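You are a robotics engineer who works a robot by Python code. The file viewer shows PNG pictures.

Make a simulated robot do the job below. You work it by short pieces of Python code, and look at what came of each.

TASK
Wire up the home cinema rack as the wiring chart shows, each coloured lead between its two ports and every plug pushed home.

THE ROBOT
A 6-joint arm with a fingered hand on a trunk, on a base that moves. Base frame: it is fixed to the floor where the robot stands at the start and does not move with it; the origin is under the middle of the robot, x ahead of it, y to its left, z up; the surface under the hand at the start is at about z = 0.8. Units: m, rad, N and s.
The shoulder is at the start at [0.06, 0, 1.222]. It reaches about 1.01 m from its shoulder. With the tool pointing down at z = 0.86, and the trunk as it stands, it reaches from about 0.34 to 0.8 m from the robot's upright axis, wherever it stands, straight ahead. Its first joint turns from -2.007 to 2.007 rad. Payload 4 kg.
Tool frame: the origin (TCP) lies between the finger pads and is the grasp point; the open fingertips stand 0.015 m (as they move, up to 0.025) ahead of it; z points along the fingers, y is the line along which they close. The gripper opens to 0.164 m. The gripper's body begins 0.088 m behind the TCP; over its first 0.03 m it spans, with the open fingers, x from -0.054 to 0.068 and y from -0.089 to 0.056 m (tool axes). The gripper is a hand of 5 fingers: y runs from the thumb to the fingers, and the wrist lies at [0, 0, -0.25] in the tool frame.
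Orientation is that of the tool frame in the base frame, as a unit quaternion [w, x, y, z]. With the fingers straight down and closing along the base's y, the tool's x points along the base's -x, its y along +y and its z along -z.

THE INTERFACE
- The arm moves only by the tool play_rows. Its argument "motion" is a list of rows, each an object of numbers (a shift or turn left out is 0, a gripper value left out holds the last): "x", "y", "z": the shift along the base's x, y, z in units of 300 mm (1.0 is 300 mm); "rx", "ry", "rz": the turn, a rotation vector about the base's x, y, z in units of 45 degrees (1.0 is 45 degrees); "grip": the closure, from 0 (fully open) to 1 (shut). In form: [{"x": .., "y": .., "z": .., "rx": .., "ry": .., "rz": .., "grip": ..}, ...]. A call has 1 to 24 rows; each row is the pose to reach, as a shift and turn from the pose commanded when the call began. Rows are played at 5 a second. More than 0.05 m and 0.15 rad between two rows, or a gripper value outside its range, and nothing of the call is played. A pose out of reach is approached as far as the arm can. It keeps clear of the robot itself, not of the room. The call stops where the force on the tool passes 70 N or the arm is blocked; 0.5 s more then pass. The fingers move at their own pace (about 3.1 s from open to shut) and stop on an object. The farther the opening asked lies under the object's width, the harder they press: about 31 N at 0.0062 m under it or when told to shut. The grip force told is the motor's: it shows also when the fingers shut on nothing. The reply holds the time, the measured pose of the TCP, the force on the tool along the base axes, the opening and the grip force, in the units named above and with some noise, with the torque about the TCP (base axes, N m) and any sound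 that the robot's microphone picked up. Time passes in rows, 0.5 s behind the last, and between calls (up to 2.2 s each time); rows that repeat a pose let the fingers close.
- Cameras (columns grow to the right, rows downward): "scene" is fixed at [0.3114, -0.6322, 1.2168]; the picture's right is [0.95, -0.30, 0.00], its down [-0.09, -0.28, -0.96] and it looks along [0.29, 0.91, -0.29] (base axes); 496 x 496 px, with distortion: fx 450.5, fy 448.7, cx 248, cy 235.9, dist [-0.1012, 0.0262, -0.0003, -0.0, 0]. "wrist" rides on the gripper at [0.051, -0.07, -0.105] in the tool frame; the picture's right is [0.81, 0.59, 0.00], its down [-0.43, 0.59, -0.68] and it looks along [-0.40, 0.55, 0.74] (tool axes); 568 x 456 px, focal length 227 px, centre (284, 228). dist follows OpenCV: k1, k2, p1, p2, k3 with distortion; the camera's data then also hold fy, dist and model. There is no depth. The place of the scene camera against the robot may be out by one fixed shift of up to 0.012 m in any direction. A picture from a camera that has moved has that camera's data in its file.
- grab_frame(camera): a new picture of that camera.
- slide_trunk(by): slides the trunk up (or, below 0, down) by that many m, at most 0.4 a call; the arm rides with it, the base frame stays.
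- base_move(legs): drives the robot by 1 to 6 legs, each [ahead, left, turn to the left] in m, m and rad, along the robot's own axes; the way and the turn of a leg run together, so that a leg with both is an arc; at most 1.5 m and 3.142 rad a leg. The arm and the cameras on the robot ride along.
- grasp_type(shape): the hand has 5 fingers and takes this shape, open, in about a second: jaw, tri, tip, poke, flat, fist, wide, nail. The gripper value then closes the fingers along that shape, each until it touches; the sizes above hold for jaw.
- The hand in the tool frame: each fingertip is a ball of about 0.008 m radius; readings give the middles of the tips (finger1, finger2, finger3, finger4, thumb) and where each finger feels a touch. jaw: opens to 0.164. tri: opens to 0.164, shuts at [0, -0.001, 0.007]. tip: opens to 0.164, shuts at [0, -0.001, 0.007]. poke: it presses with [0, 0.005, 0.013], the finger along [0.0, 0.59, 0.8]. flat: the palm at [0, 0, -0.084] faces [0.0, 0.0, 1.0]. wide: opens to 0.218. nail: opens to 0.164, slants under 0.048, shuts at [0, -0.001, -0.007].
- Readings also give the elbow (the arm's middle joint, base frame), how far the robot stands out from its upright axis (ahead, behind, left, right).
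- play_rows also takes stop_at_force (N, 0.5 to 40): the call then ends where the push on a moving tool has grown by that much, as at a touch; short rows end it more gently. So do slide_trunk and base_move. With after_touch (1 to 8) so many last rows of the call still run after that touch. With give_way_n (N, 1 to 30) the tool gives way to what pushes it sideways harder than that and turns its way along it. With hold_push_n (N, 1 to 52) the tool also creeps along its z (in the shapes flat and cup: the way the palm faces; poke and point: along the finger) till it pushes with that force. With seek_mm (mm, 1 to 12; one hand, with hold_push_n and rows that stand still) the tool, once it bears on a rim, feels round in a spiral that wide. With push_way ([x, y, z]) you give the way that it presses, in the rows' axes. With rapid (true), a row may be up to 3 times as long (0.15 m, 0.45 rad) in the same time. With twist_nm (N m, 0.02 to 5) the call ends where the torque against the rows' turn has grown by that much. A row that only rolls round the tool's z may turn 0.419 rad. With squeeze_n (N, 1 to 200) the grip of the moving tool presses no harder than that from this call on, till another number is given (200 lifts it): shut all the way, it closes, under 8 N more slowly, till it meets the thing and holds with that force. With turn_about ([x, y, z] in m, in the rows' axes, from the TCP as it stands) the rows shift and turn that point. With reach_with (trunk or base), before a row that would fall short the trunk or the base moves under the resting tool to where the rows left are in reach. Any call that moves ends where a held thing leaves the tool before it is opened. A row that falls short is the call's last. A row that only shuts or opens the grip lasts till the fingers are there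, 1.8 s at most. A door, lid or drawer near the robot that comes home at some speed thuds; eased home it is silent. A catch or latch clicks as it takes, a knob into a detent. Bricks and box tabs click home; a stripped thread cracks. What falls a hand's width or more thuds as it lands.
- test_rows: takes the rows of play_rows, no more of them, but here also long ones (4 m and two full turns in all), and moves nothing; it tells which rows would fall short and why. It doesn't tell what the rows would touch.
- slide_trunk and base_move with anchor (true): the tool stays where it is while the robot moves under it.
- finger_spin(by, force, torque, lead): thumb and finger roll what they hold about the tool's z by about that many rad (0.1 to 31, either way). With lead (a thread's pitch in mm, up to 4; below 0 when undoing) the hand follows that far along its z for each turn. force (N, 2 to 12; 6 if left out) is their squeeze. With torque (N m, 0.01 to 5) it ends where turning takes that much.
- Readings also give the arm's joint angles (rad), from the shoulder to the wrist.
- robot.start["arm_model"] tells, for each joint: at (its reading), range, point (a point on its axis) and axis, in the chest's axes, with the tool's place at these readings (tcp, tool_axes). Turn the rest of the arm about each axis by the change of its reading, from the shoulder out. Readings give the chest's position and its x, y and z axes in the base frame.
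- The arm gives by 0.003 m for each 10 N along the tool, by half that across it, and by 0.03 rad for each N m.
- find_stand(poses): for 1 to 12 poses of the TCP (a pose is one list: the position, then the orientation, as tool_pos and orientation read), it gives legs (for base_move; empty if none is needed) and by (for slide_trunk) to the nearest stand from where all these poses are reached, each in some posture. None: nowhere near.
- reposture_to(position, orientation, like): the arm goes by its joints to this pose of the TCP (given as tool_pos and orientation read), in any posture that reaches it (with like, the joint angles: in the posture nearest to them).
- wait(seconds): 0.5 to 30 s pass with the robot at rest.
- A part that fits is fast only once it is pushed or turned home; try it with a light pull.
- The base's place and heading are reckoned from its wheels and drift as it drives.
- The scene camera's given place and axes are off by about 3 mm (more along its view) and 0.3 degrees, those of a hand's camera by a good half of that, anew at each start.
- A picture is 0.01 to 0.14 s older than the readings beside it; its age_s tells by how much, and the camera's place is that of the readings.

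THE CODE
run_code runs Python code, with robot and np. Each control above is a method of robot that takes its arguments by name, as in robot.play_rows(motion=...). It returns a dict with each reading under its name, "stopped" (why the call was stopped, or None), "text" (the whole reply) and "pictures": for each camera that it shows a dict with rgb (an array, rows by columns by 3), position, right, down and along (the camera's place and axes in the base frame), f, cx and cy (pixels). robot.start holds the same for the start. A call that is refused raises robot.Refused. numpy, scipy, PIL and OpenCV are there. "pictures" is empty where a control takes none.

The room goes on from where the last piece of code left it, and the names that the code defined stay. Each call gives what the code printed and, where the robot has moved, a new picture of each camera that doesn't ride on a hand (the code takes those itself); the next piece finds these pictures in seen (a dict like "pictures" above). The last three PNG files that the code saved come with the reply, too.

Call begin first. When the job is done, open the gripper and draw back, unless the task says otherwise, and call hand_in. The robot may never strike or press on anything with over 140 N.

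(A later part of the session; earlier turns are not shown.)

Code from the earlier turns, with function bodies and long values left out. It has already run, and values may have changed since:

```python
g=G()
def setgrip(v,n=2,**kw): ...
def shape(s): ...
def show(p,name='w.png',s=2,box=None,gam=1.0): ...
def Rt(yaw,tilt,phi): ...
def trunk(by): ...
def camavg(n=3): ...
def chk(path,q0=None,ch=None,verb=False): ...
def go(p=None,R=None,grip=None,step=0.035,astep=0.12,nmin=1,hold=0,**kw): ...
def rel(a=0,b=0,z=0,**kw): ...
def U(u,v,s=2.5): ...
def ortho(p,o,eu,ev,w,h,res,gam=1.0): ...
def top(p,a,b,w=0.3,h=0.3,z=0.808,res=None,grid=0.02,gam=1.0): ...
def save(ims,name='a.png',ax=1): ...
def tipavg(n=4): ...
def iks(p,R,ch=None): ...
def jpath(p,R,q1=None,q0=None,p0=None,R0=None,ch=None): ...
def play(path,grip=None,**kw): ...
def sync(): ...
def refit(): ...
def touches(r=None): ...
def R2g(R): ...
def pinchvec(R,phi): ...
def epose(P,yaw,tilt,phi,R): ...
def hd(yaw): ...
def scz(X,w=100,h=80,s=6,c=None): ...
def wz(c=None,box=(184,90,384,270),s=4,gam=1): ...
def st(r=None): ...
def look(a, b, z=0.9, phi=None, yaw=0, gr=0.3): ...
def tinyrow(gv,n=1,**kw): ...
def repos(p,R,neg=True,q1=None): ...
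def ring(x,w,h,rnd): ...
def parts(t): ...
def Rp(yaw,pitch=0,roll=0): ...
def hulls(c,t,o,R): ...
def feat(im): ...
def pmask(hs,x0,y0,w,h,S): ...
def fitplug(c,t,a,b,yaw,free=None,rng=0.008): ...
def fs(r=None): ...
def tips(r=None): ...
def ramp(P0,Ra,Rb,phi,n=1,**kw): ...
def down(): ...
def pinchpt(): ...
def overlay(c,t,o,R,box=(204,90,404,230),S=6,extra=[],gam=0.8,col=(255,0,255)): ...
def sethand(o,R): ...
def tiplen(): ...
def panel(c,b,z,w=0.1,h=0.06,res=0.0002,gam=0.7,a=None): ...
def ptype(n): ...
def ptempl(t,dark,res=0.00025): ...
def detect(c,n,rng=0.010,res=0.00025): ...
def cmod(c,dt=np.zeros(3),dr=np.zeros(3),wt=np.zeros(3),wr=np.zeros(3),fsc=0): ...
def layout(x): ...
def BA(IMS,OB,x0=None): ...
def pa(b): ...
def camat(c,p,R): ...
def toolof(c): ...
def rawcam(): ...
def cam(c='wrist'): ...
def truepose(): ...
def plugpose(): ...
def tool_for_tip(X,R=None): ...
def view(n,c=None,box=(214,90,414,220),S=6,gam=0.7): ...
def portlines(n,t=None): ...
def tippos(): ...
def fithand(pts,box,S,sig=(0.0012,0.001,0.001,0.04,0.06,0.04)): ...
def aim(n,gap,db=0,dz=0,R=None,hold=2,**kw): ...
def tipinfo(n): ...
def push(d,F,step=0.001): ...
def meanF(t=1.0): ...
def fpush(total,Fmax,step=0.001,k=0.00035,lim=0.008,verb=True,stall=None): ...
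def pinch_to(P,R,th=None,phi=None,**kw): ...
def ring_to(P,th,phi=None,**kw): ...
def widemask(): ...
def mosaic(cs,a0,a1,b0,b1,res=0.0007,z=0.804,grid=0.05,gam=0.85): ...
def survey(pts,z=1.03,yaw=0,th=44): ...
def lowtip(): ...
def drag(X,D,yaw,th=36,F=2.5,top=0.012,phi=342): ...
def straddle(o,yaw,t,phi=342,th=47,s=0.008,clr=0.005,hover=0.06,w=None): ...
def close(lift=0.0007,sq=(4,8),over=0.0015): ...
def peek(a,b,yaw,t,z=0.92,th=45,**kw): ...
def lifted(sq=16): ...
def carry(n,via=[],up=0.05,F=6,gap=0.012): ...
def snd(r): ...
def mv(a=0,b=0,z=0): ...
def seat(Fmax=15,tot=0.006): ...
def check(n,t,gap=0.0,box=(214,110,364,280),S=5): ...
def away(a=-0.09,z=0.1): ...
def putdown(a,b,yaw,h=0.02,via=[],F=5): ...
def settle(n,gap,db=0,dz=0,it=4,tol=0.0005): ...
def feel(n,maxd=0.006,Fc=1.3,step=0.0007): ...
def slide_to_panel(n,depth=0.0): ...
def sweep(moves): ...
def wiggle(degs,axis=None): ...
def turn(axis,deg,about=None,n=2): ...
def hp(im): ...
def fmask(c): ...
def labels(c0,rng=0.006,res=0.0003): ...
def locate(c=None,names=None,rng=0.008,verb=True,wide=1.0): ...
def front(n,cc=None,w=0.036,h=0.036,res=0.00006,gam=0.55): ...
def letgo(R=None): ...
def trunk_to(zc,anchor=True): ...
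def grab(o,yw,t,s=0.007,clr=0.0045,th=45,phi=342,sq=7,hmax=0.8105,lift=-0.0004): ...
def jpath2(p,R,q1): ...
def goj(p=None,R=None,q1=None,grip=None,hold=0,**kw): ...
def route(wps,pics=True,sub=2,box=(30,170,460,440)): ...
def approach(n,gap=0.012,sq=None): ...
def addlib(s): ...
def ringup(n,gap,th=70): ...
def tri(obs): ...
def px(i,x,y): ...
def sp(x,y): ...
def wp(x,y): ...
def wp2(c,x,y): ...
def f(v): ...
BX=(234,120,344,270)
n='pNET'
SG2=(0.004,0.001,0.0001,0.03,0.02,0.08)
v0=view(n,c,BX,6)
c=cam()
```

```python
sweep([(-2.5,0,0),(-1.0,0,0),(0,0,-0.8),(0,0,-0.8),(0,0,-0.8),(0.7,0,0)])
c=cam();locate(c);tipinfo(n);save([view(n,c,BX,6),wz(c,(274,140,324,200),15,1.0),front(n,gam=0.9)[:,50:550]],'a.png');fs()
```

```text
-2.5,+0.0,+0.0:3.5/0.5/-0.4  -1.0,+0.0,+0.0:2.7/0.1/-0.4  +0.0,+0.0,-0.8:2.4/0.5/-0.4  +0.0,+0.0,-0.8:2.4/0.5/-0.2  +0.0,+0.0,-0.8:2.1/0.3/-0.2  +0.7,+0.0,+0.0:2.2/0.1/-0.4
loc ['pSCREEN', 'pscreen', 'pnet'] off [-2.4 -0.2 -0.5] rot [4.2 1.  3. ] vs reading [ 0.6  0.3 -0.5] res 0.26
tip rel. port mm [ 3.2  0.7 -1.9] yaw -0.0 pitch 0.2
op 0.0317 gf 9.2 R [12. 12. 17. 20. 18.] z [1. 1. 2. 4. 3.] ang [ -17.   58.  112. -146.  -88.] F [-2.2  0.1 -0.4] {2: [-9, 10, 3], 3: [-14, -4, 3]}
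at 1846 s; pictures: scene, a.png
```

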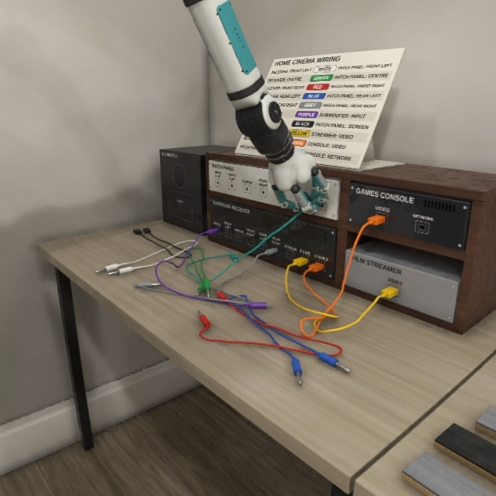

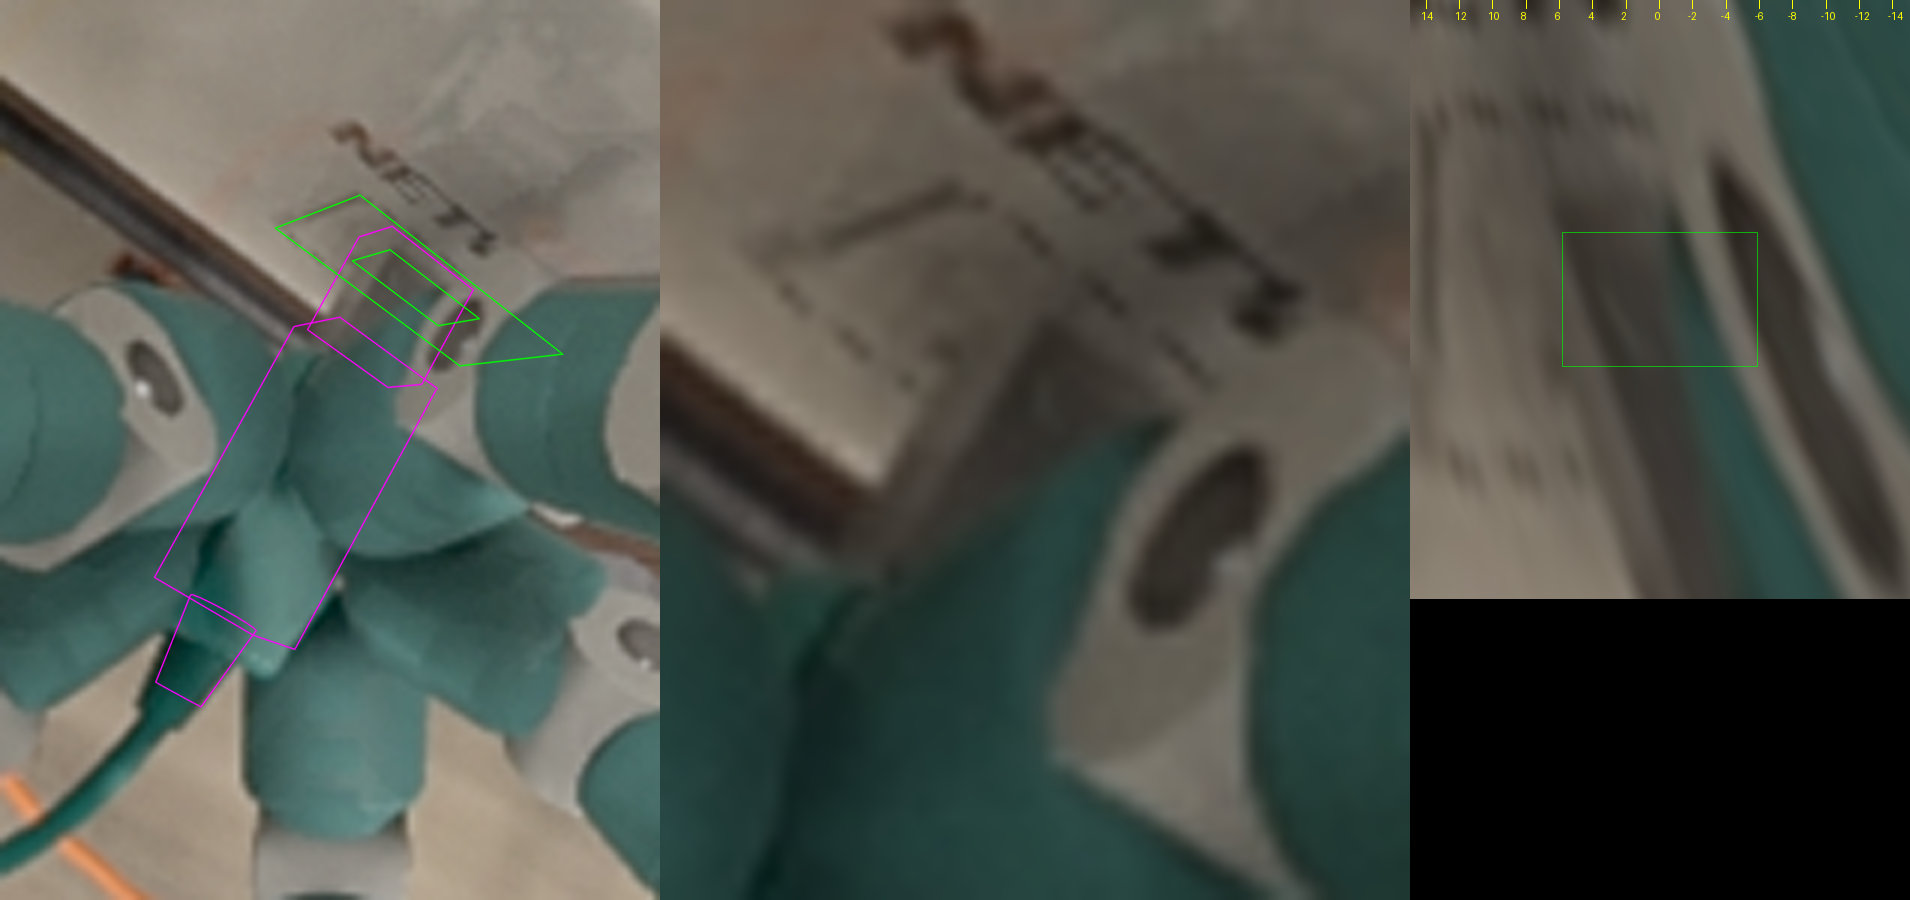

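```python
fithand([((.044,.00585,.004),389,247),((0,-.00675,.006),269,680),((-.010,0,0),157,718)],BX[:2],6,sig=SG2);tipinfo(n)
slide_to_panel(n);tipinfo(n)
mv(a=-0.004);settle(n,0.003);d,F=feel(n);c=g.c
save([view(n,c,BX,6),wz(c,(274,140,324,200),15,1.0),front(n,gam=0.9)[:,50:550]],'a.png');fs()
```

```text
shift mm [-3.2  0.5  0. ] roll,down,left deg [ 0.2 -2.4 -1.1] res [-0.5  0.9  0.6 -0.6 -0.3 -0.3]
tip rel. port mm [-0.1  0.4 -0.3] yaw -1.1 pitch 2.6
tip moved [ 0.1 -0.1 -0.3]
tip rel. port mm [ 0.   0.3 -0.6] yaw -1.2 pitch 2.4
tip rel. port mm [-3.3  0.2  0.3] yaw -0.5 pitch -0.1
-2.6:0.2/0.0/-0.2 -1.9:0.1/0.4/0.0 -1.2:0.1/0.1/-0.3 -0.5:0.1/-0.1/-0.4 0.2:1.9/0.1/-0.1
loc ['pSCREEN', 'pscreen', 'pnet'] off [-1.5  0.4 -0.7] rot [ 1.   6.6 -0.9] vs reading [ 1.5 -0.9 -0.3] res 0.18
tip rel. port mm [-0.8  0.7  0.4] yaw -0.4 pitch -0.1
op 0.0318 gf 8.9 R [12. 12. 16. 18. 18.] z [1. 1. 3. 3. 3.] ang [ -17.   58.  111. -146.  -88.] F [-1.9  0.1 -0.1] {1: [4, 7, 3], 2: [-7, 9, 3], 3: [-14, -5, 3]}
at 1859 s; pictures: scene, a.png
```

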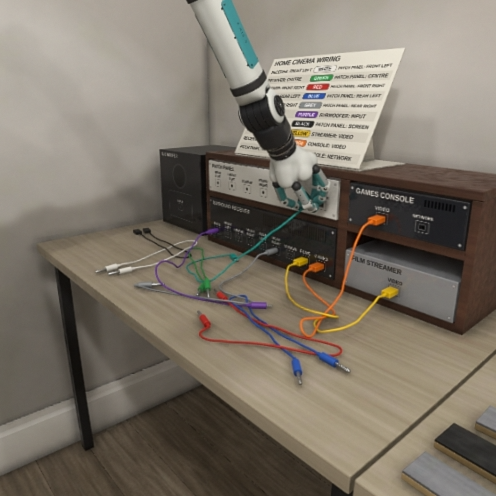

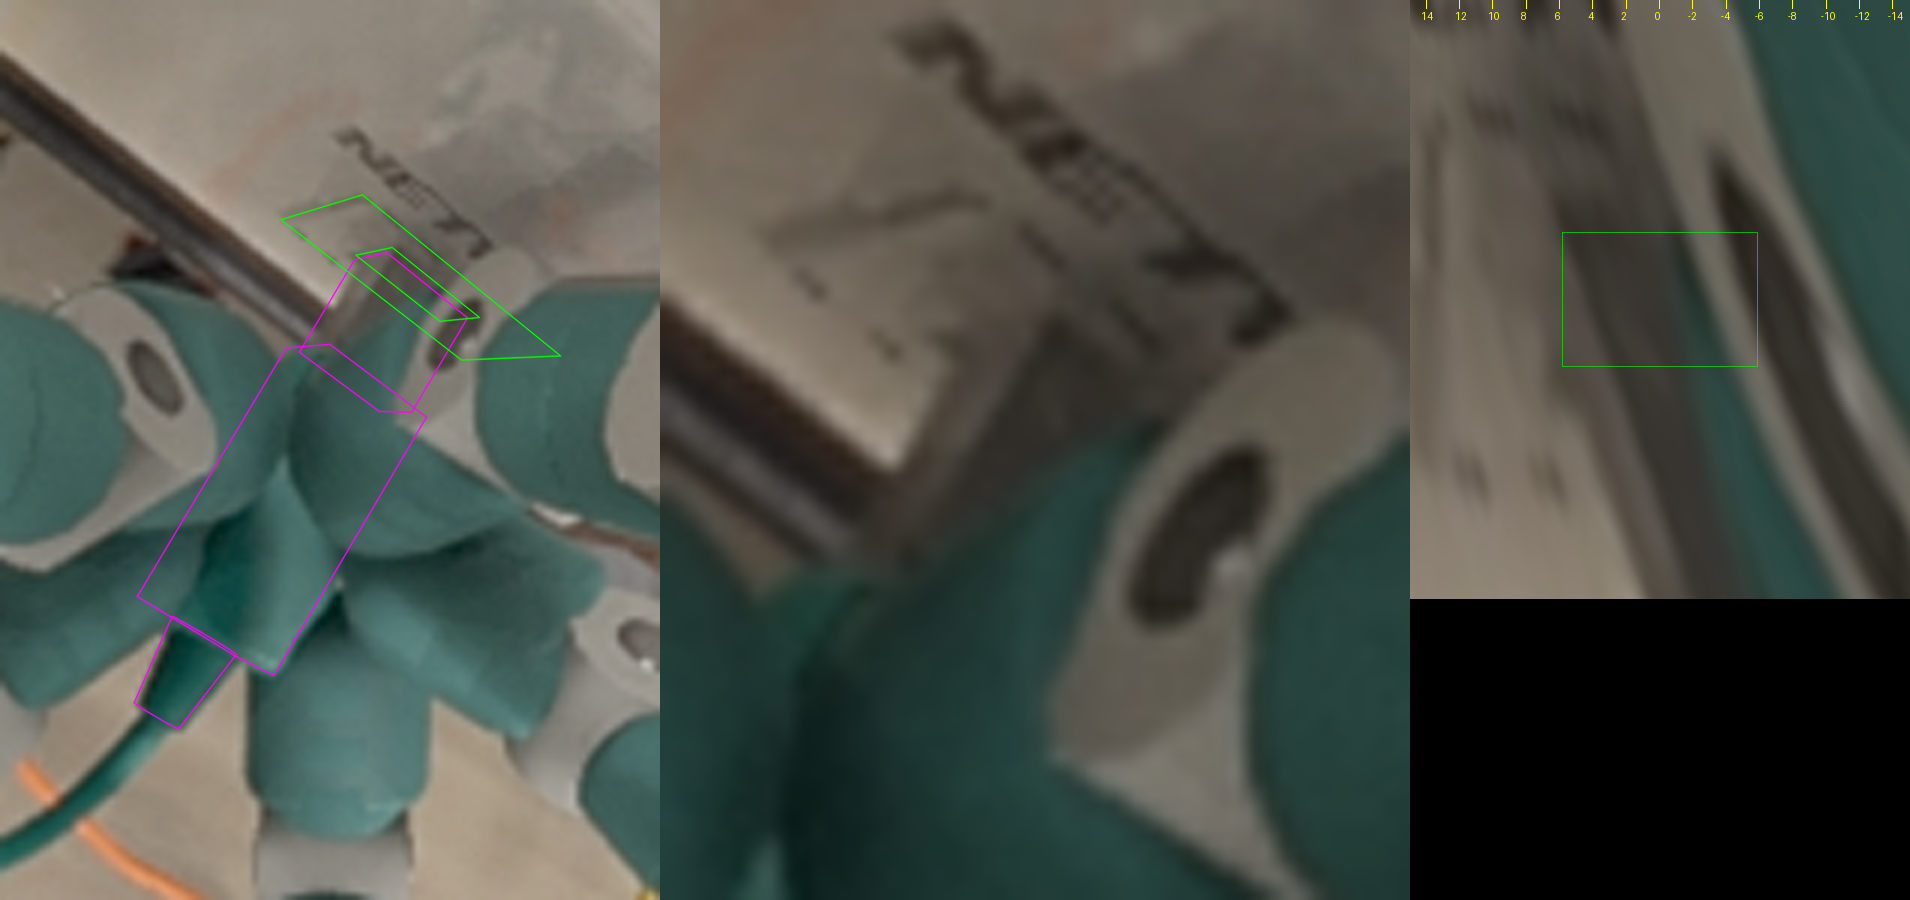

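```python
sweep([(-2.5,0,0),(0,-0.3,-4.0),(1.2,0,0),(0.7,0,0),(0.5,0,0)])
c=cam();locate(c);tipinfo(n)
save([view(n,c,BX,6),wz(c,(274,140,324,200),15,1.0),front(n,gam=0.9)[:,50:550]],'a.png');fs()
```

```text
-2.5,+0.0,+0.0:0.1/0.4/-0.4  +0.0,-0.3,-4.0:-0.0/-0.0/-0.2  +1.2,+0.0,+0.0:-0.1/0.4/-0.2  +0.7,+0.0,+0.0:-0.2/0.2/-0.1  +0.5,+0.0,+0.0:0.2/-0.0/-0.1
loc ['pSCREEN', 'pscreen', 'pnet'] off [-1.6  0.6 -0.6] rot [ 0.4  6.  -0.5] vs reading [0.1 0.5 0.4] res 0.17
tip rel. port mm [-1.   0.6 -3.5] yaw -0.4 pitch -0.1
op 0.0318 gf 9.0 R [12. 12. 16. 18. 18.] z [1. 1. 3. 3. 3.] ang [ -17.   58.  111. -146.  -88.] F [-0.2 -0.  -0.1] {2: [-7, 9, 3], 3: [-12, -4, 3]}
at 1868 s; pictures: scene, a.png
```

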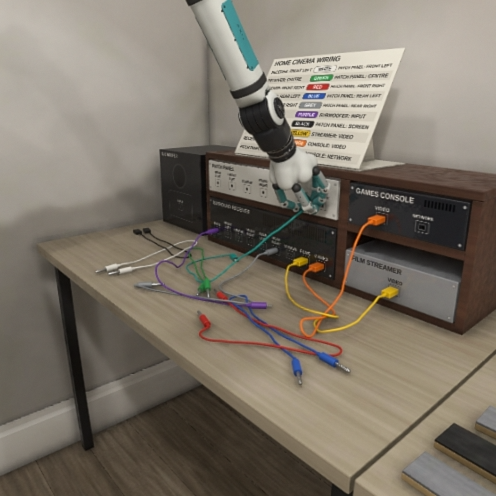

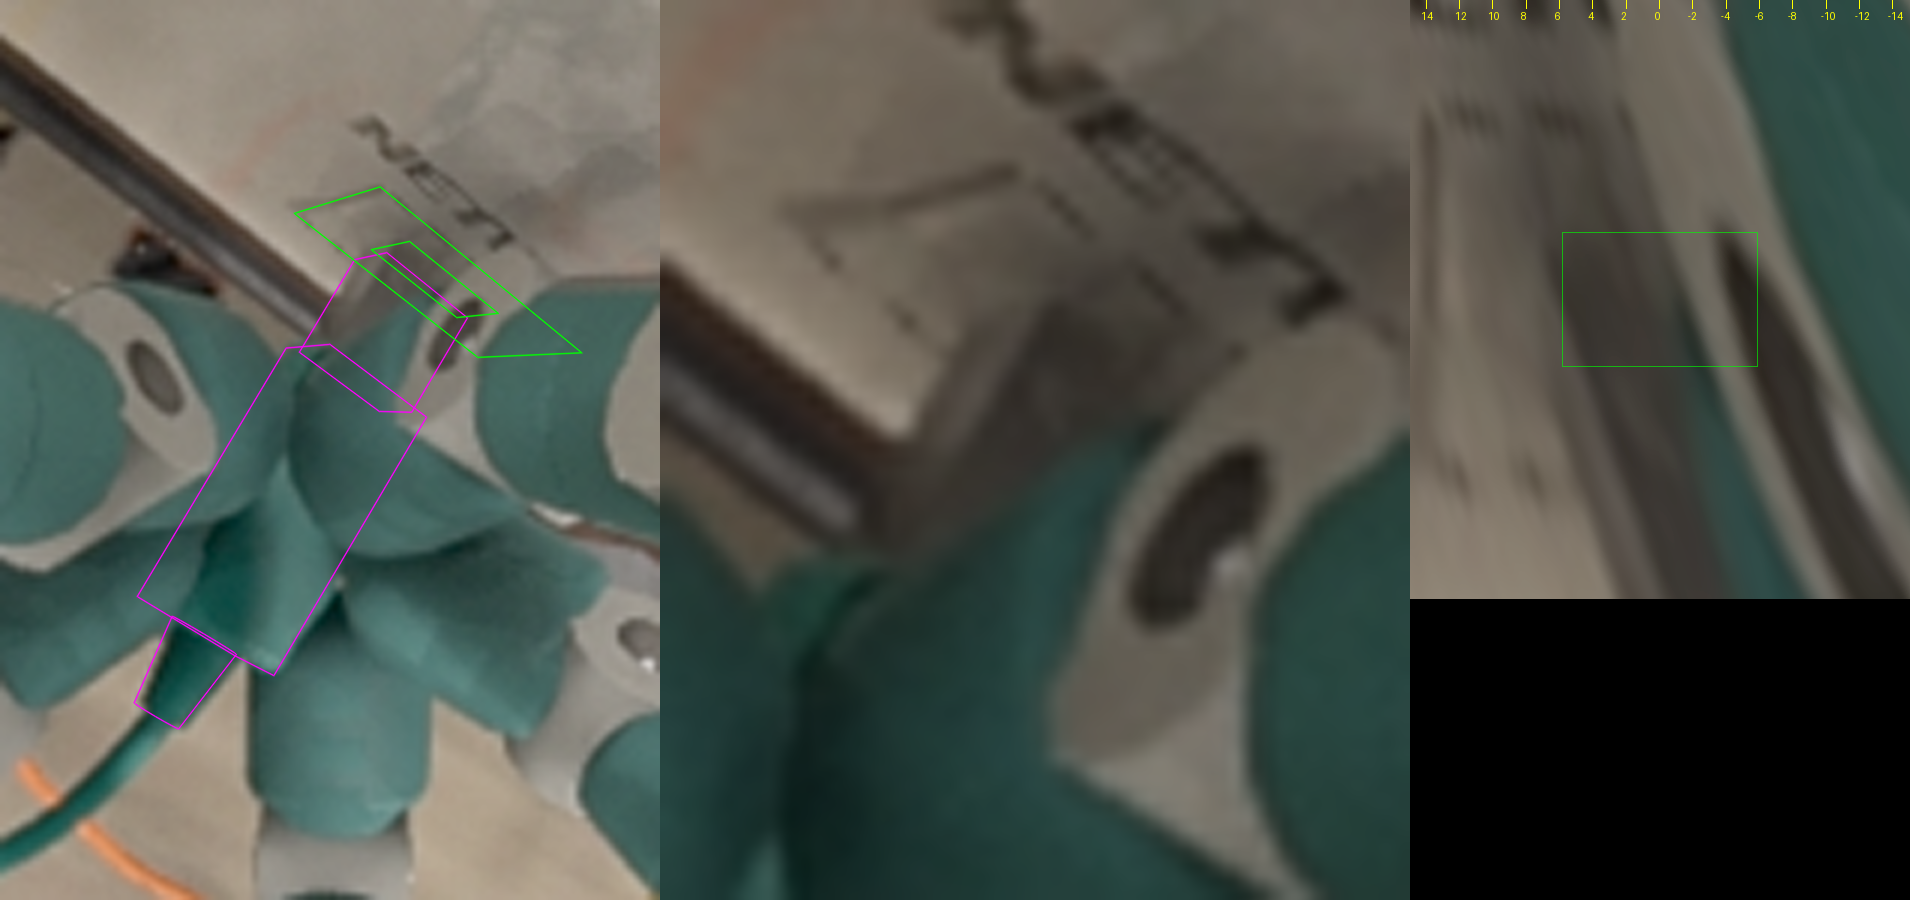

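```python
sweep([(0,-0.4,0.0)])
r,F,d=fpush(0.006,5.5,k=0.0004,lim=0.002,step=0.0008)
c=cam();locate(c);tipinfo(n)
save([view(n,c,BX,6),wz(c,(274,140,324,200),15,1.0),front(n,gam=0.9)[:,50:550]],'a.png');fs()
```

```text
+0.0,-0.4,+0.0:0.4/0.0/-0.2
1:0.0/-0.2/-0.2 2:1.7/-0.3/-0.1 2:3.2/-0.3/-0.5 3:4.5/-0.4/-0.1 4:4.6/-0.5/-0.2 5:5.9/-0.8/-0.4 lat [-0.4 -0.2]
no ports seen
tip rel. port mm [ 3.8 -0.2 -3.7] yaw -0.4 pitch -0.1
op 0.0318 gf 9.3 R [12. 12. 18. 18. 18.] z [1. 1. 3. 3. 3.] ang [ -17.   58.  116. -150.  -88.] F [-5.9 -0.8 -0.4] {2: [-8, 11, 2], 3: [-14, -4, 3]}
at 1880 s; pictures: scene, a.png
```

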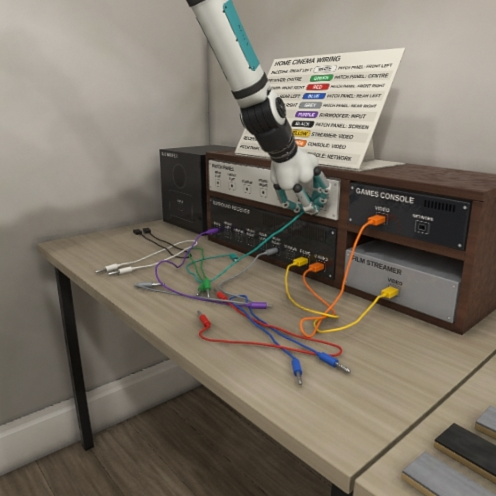

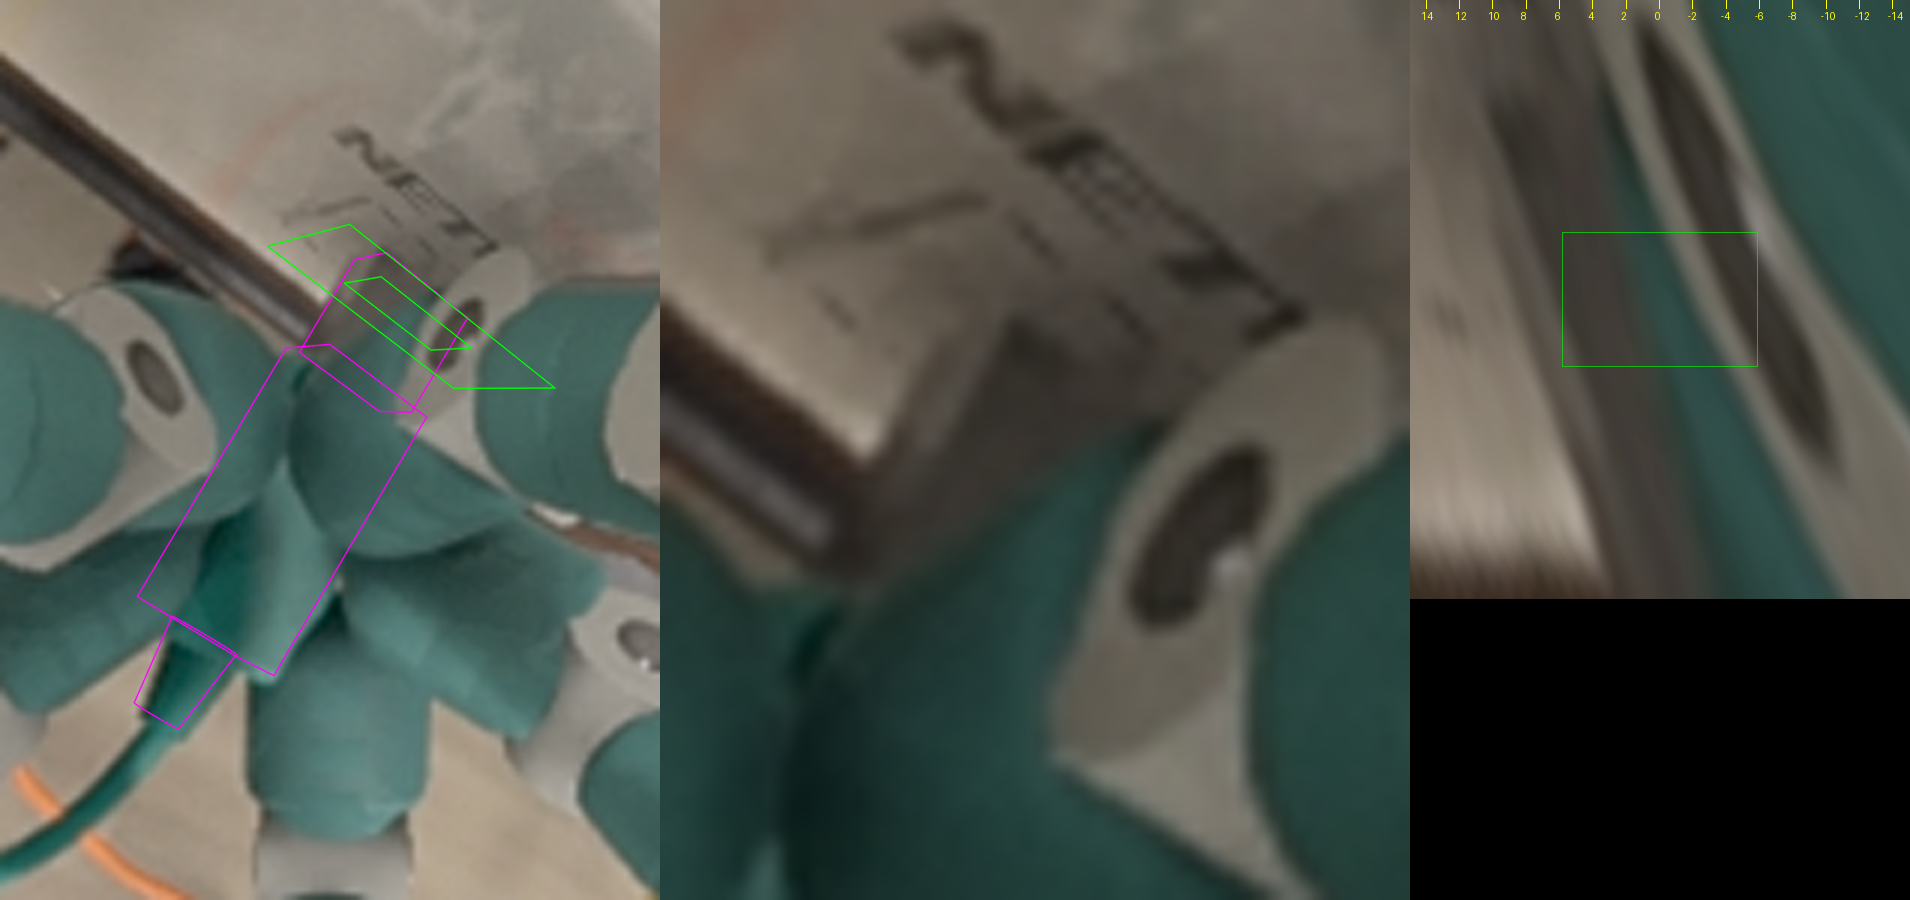

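```python
addlib('''
def probe(offs,back=0.003):
    p0=g.p.copy();out=[]
    for db,dz in offs:
        P=p0+W(0,db*1e-3,dz*1e-3)
        play([(g.p-back*EA,g.R)]*2+[(P-back*EA,g.R)]*3+[(P-back*EA/2,g.R),(P,g.R)])
        F=mv();out.append((-F[0],db,dz));print('%+.1f,%+.1f: %.1f/%.1f/%.1f'%(db,dz,-F[0],F[1],F[2]),end='  ')
    print();g.p0=p0;return out
def toprobe(db,dz,back=0.003):
    P=g.p0+W(0,db*1e-3,dz*1e-3);play([(g.p-back*EA,g.R)]*2+[(P-back*EA,g.R)]*3+[(P-back*EA/2,g.R),(P,g.R)]);return mv()
''')
sweep([(-1.8,0,0)])
out=probe([(0,0),(-0.8,0),(-0.8,1.0),(0,1.0),(-0.8,2.0),(-1.6,1.0),(-0.8,-1.0),(0.8,1.0),(0,2.0)]);fs()
```

```text
-1.8,+0.0,+0.0:3.5/-0.4/-0.2
+0.0,+0.0: 0.8/-0.3/-0.7  -0.8,+0.0: 1.0/0.2/-0.3  -0.8,+1.0: 1.2/-0.2/-0.5  +0.0,+1.0: 1.5/-0.2/-0.3  -0.8,+2.0: 0.9/0.1/-0.6  -1.6,+1.0: 1.6/-0.3/-0.5  -0.8,-1.0: 1.4/0.2/-0.2  +0.8,+1.0: 1.8/-0.8/-0.2  +0.0,+2.0: 1.1/-0.3/-0.5  
op 0.0316 gf 9.3 R [12. 12. 16. 17. 18.] z [1. 1. 3. 3. 3.] ang [ -17.   58.  113. -147.  -88.] F [-1.1 -0.3 -0.5] {2: [-7, 10, 4], 3: [-12, -4, 3]}
at 1912 s; pictures: scene
```

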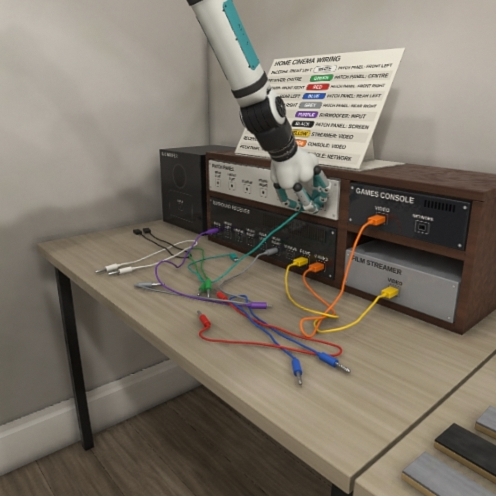

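```python
toprobe(-0.8,0);sweep([(2.0,0,0)])
out=probe([(0,-2.4),(0,-1.2),(0,0),(0,1.2),(0,2.4),(0,3.6)],back=0.0045);fs()
c=cam();locate(c);tipinfo(n)
save([view(n,c,BX,6),wz(c,(274,140,324,200),15,1.0),front(n,gam=0.9)[:,50:550]],'a.png')
```

```text
+2.0,+0.0,+0.0:2.8/0.4/-0.3
+0.0,-2.4: 3.0/-0.5/0.3  +0.0,-1.2: 3.5/-0.2/0.0  +0.0,+0.0: 2.7/-0.2/-0.2  +0.0,+1.2: 2.5/-0.3/-0.3  +0.0,+2.4: 3.1/0.3/-0.4  +0.0,+3.6: 2.7/0.1/-0.2  
op 0.0316 gf 8.8 R [12. 12. 16. 18. 18.] z [1. 1. 3. 3. 3.] ang [ -17.   58.  113. -149.  -88.] F [-2.7  0.1 -0.2] {2: [-7, 10, 4], 3: [-13, -4, 4]}
loc ['pSCREEN', 'pscreen', 'pnet'] off [-2.4 -0.7 -1.1] rot [-1.3  5.3  0.5] vs reading [ 1.  -0.3 -0. ] res 0.15
tip rel. port mm [ 3.2 -2.3 -0.5] yaw -0.4 pitch -0.0
at 1939 s; pictures: scene, a.png
```

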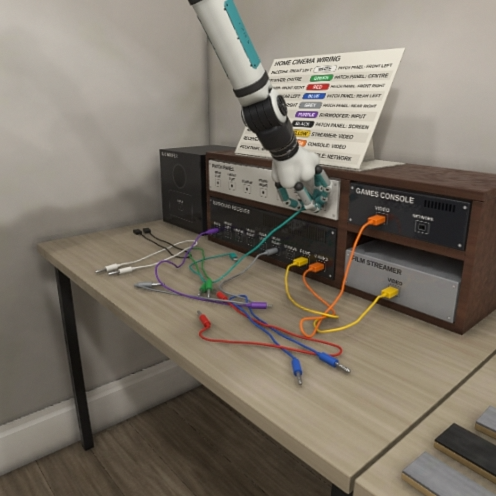

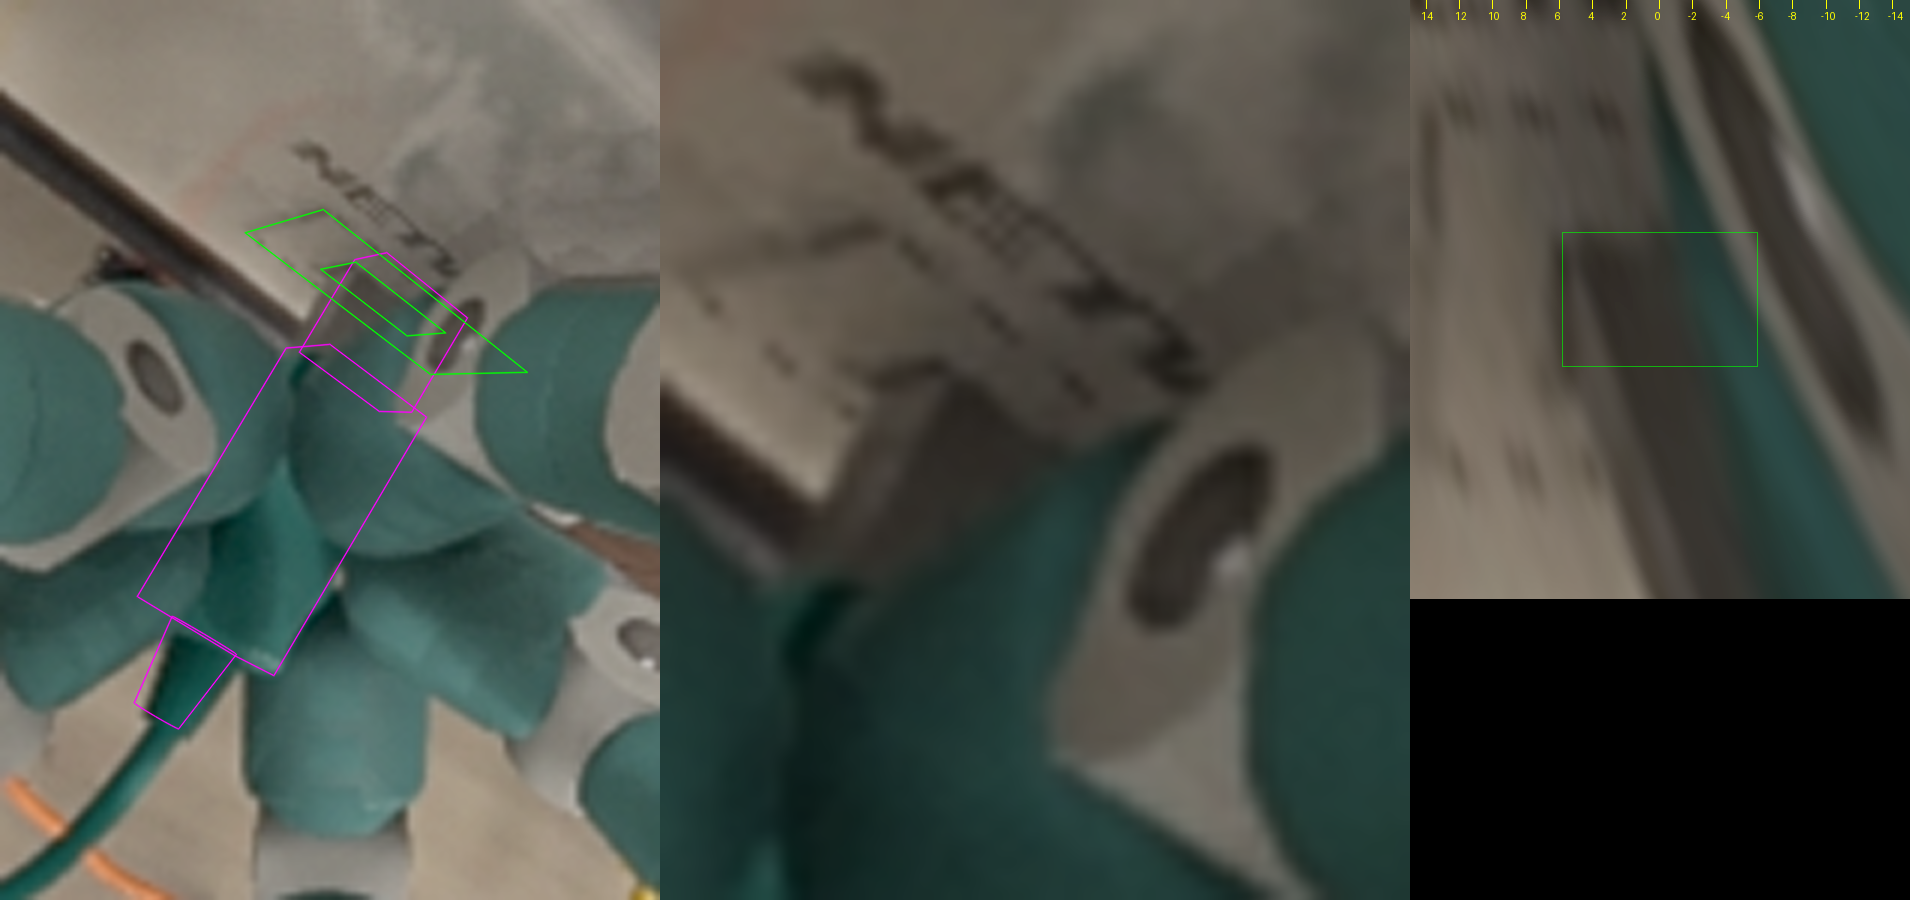

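```python
sweep([(0,0.5,-1.0)])
r,F,d=fpush(0.007,7.5,k=0.0003,lim=0.002,step=0.0008)
c=cam();locate(c);tipinfo(n)
save([view(n,c,BX,6),wz(c,(274,140,324,200),15,1.0)],'a.png');fs()
```

```text
+0.0,+0.5,-1.0:3.0/0.0/-0.0
1:3.5/-0.5/-0.3 2:3.6/0.1/-0.0 2:4.4/-0.1/0.1 3:4.4/-0.1/0.2 4:4.2/0.1/0.2 5:5.6/-0.1/0.6 6:6.1/-0.2/0.5 6:6.6/-0.1/0.3 7:8.8/-0.4/0.8 lat [-0.2  0.3]
no ports seen
tip rel. port mm [10.4 -1.9 -1.1] yaw -0.4 pitch -0.0
op 0.0316 gf 9.1 R [11. 12. 17. 18. 18.] z [-1.  1.  3.  3.  3.] ang [ -22.   58.  114. -149.  -88.] F [-8.8 -0.4  0.8] {0: [35, -12, -5], 2: [-8, 10, 4], 3: [-14, -4, 4]}
at 1955 s; pictures: scene, a.png
```

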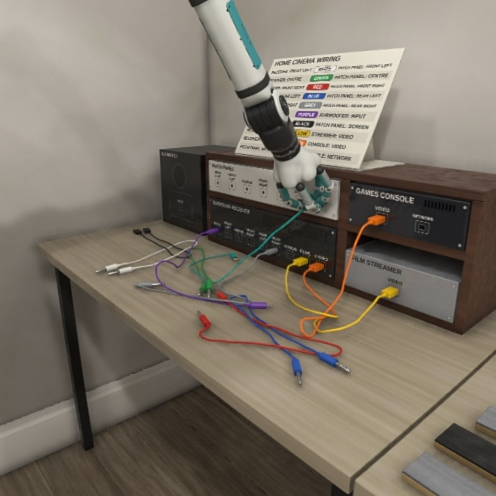

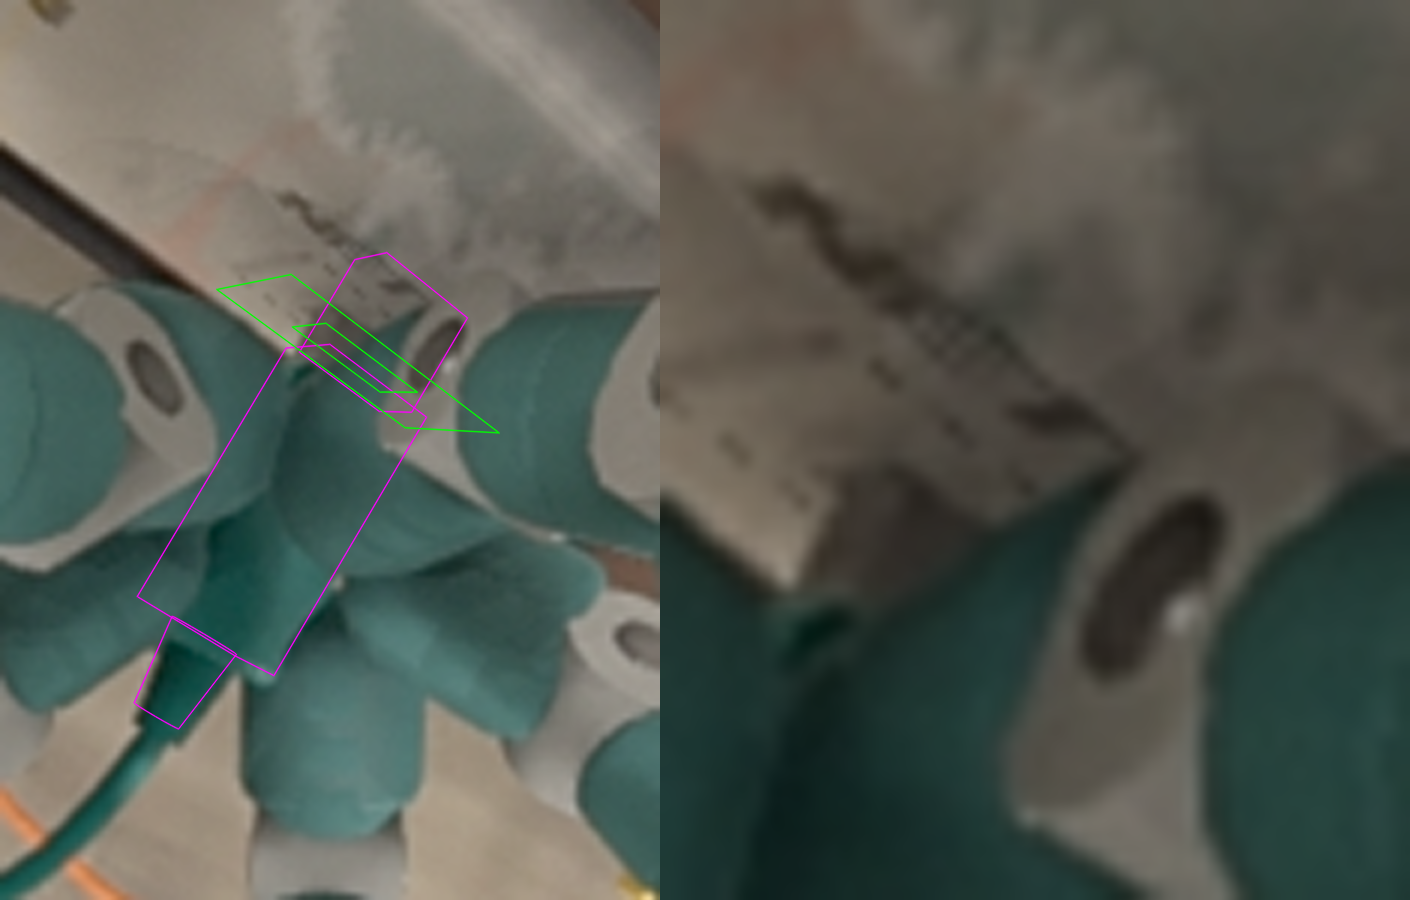

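```python
mv(a=-0.002);letgo();v0=check(n,'rj',0.005)
ringup(n,0.0055);save([v0,check(n,'rj',0.005)],'a.png');st()
```

```text
op 0.036 gf 0.2 R [27. 26. 26. 27. 27.] z [6. 6. 6. 8. 7.] ang [ -17.   54.  126. -161.  -88.] F [ 0.  -0.2 -0.5] {}
loc ['pSCREEN', 'pscreen', 'pnet'] off [-2.   1.1 -0.7] rot [0.3 3.7 2. ] vs reading [0.1 0.3 0.1] res 0.20
op 0.0162 gf 0.0 R [16. 16. 16. 16. 16.] z [6. 6. 6. 6. 7.] ang [ -16.   54.  129. -160.  -90.] F [-0.  -0.1  0. ] {}
op 0.0003 gf 2.9 R [8. 8. 9. 8. 8.] z [11. 11. 11. 11. 10.] ang [ -15.   63.  122. -159.  -93.] F [-2.3 -0.2  0.5] {0: [4, -1, 13], 1: [2, 2, 13], 2: [-3, 4, 14], 3: [-4, -1, 14], 4: [2, -4, 12]}
loc ['rRL', 'pSCREEN', 'pscreen', 'pnet'] off [-4.  -0.1 -0.9] rot [0.5 7.9 1.8] vs reading [-0.  -1.6 -1.2] res 0.17
t 1967.5 abz [ 0.76   -0.073   0.9946] F [-2.3 -0.2  0.5] open 0.0003 gf 2.9 q [ 0.14  1.32  1.62 -0.16 -1.02  1.92]
  touch [[0.0045, -0.0011, 0.0126], [0.0022, 0.0023, 0.0131], [-0.0028, 0.0036, 0.0138], [-0.0041, -0.0013, 0.014], [0.0022, -0.0037, 0.0122]]
at 1968 s; pictures: scene, a.png
```

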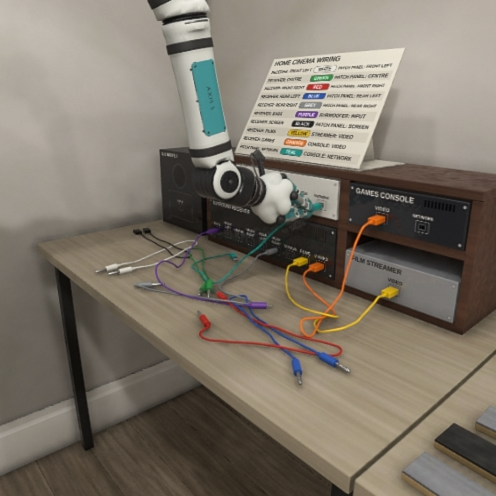

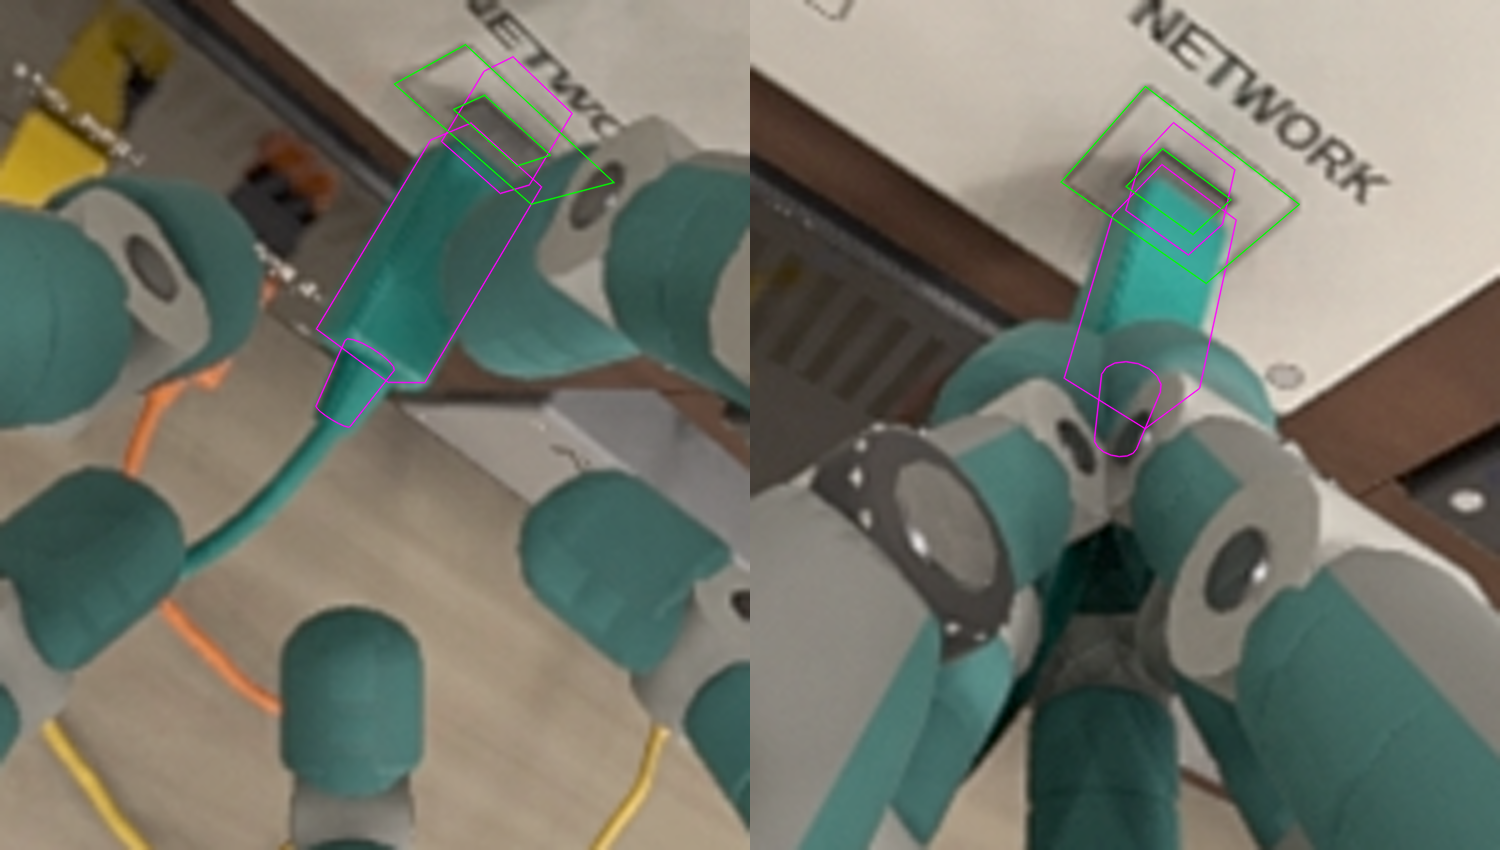

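```python
if home(n,'rj'):
    away(z=0.03);trunk_to(1.30);cs=survey([(0.56,0.08),(0.58,0.35)],z=1.04);save(mosaic(cs,0.38,0.84,-0.2,0.66,res=0.00055),'b.png')
```

```text
1:7.1/0.1/0.6 2:8.8/0.5/0.6 3:10.0/0.2/0.3 4:12.2/0.3/0.8 5:13.8/0.5/0.9 6:14.7/0.0/0.8 7:16.5/0.6/0.8 8:17.6/-0.1/1.0 9:19.0/0.1/1.1 10:19.1/0.6/1.3 11:15.6/-0.0/1.0snap lat [0.3 1. ]
1:16.6/-1.3/1.2 2:17.6/-0.9/1.4 lat [-0.1  0.1]
op 0.0003 gf 3.0 R [8. 8. 9. 8. 8.] z [11. 11. 11. 11. 10.] ang [ -15.   59.  122. -159.  -93.] F [-17.6  -0.9   1.4] {0: [4, 0, 13], 1: [2, 2, 13], 2: [-1, 4, 14], 3: [-3, -1, 15], 4: [0, -4, 11]}
loc ['pRR', 'pSCREEN', 'pscreen', 'pnet'] off [-1.2  0.9 -0.2] rot [2.9 6.4 0.1] vs reading [0.1 0.6 0.4] res 0.13
t 1995.6 abz [ 0.6617 -0.0721  1.0585] F [-0.1  0.5  0.2] open 0.0386 gf 0.1 q [ 0.16  0.87  2.03 -0.23 -0.55  1.97]
at 2004 s; pictures: scene, a.png, b.png
```

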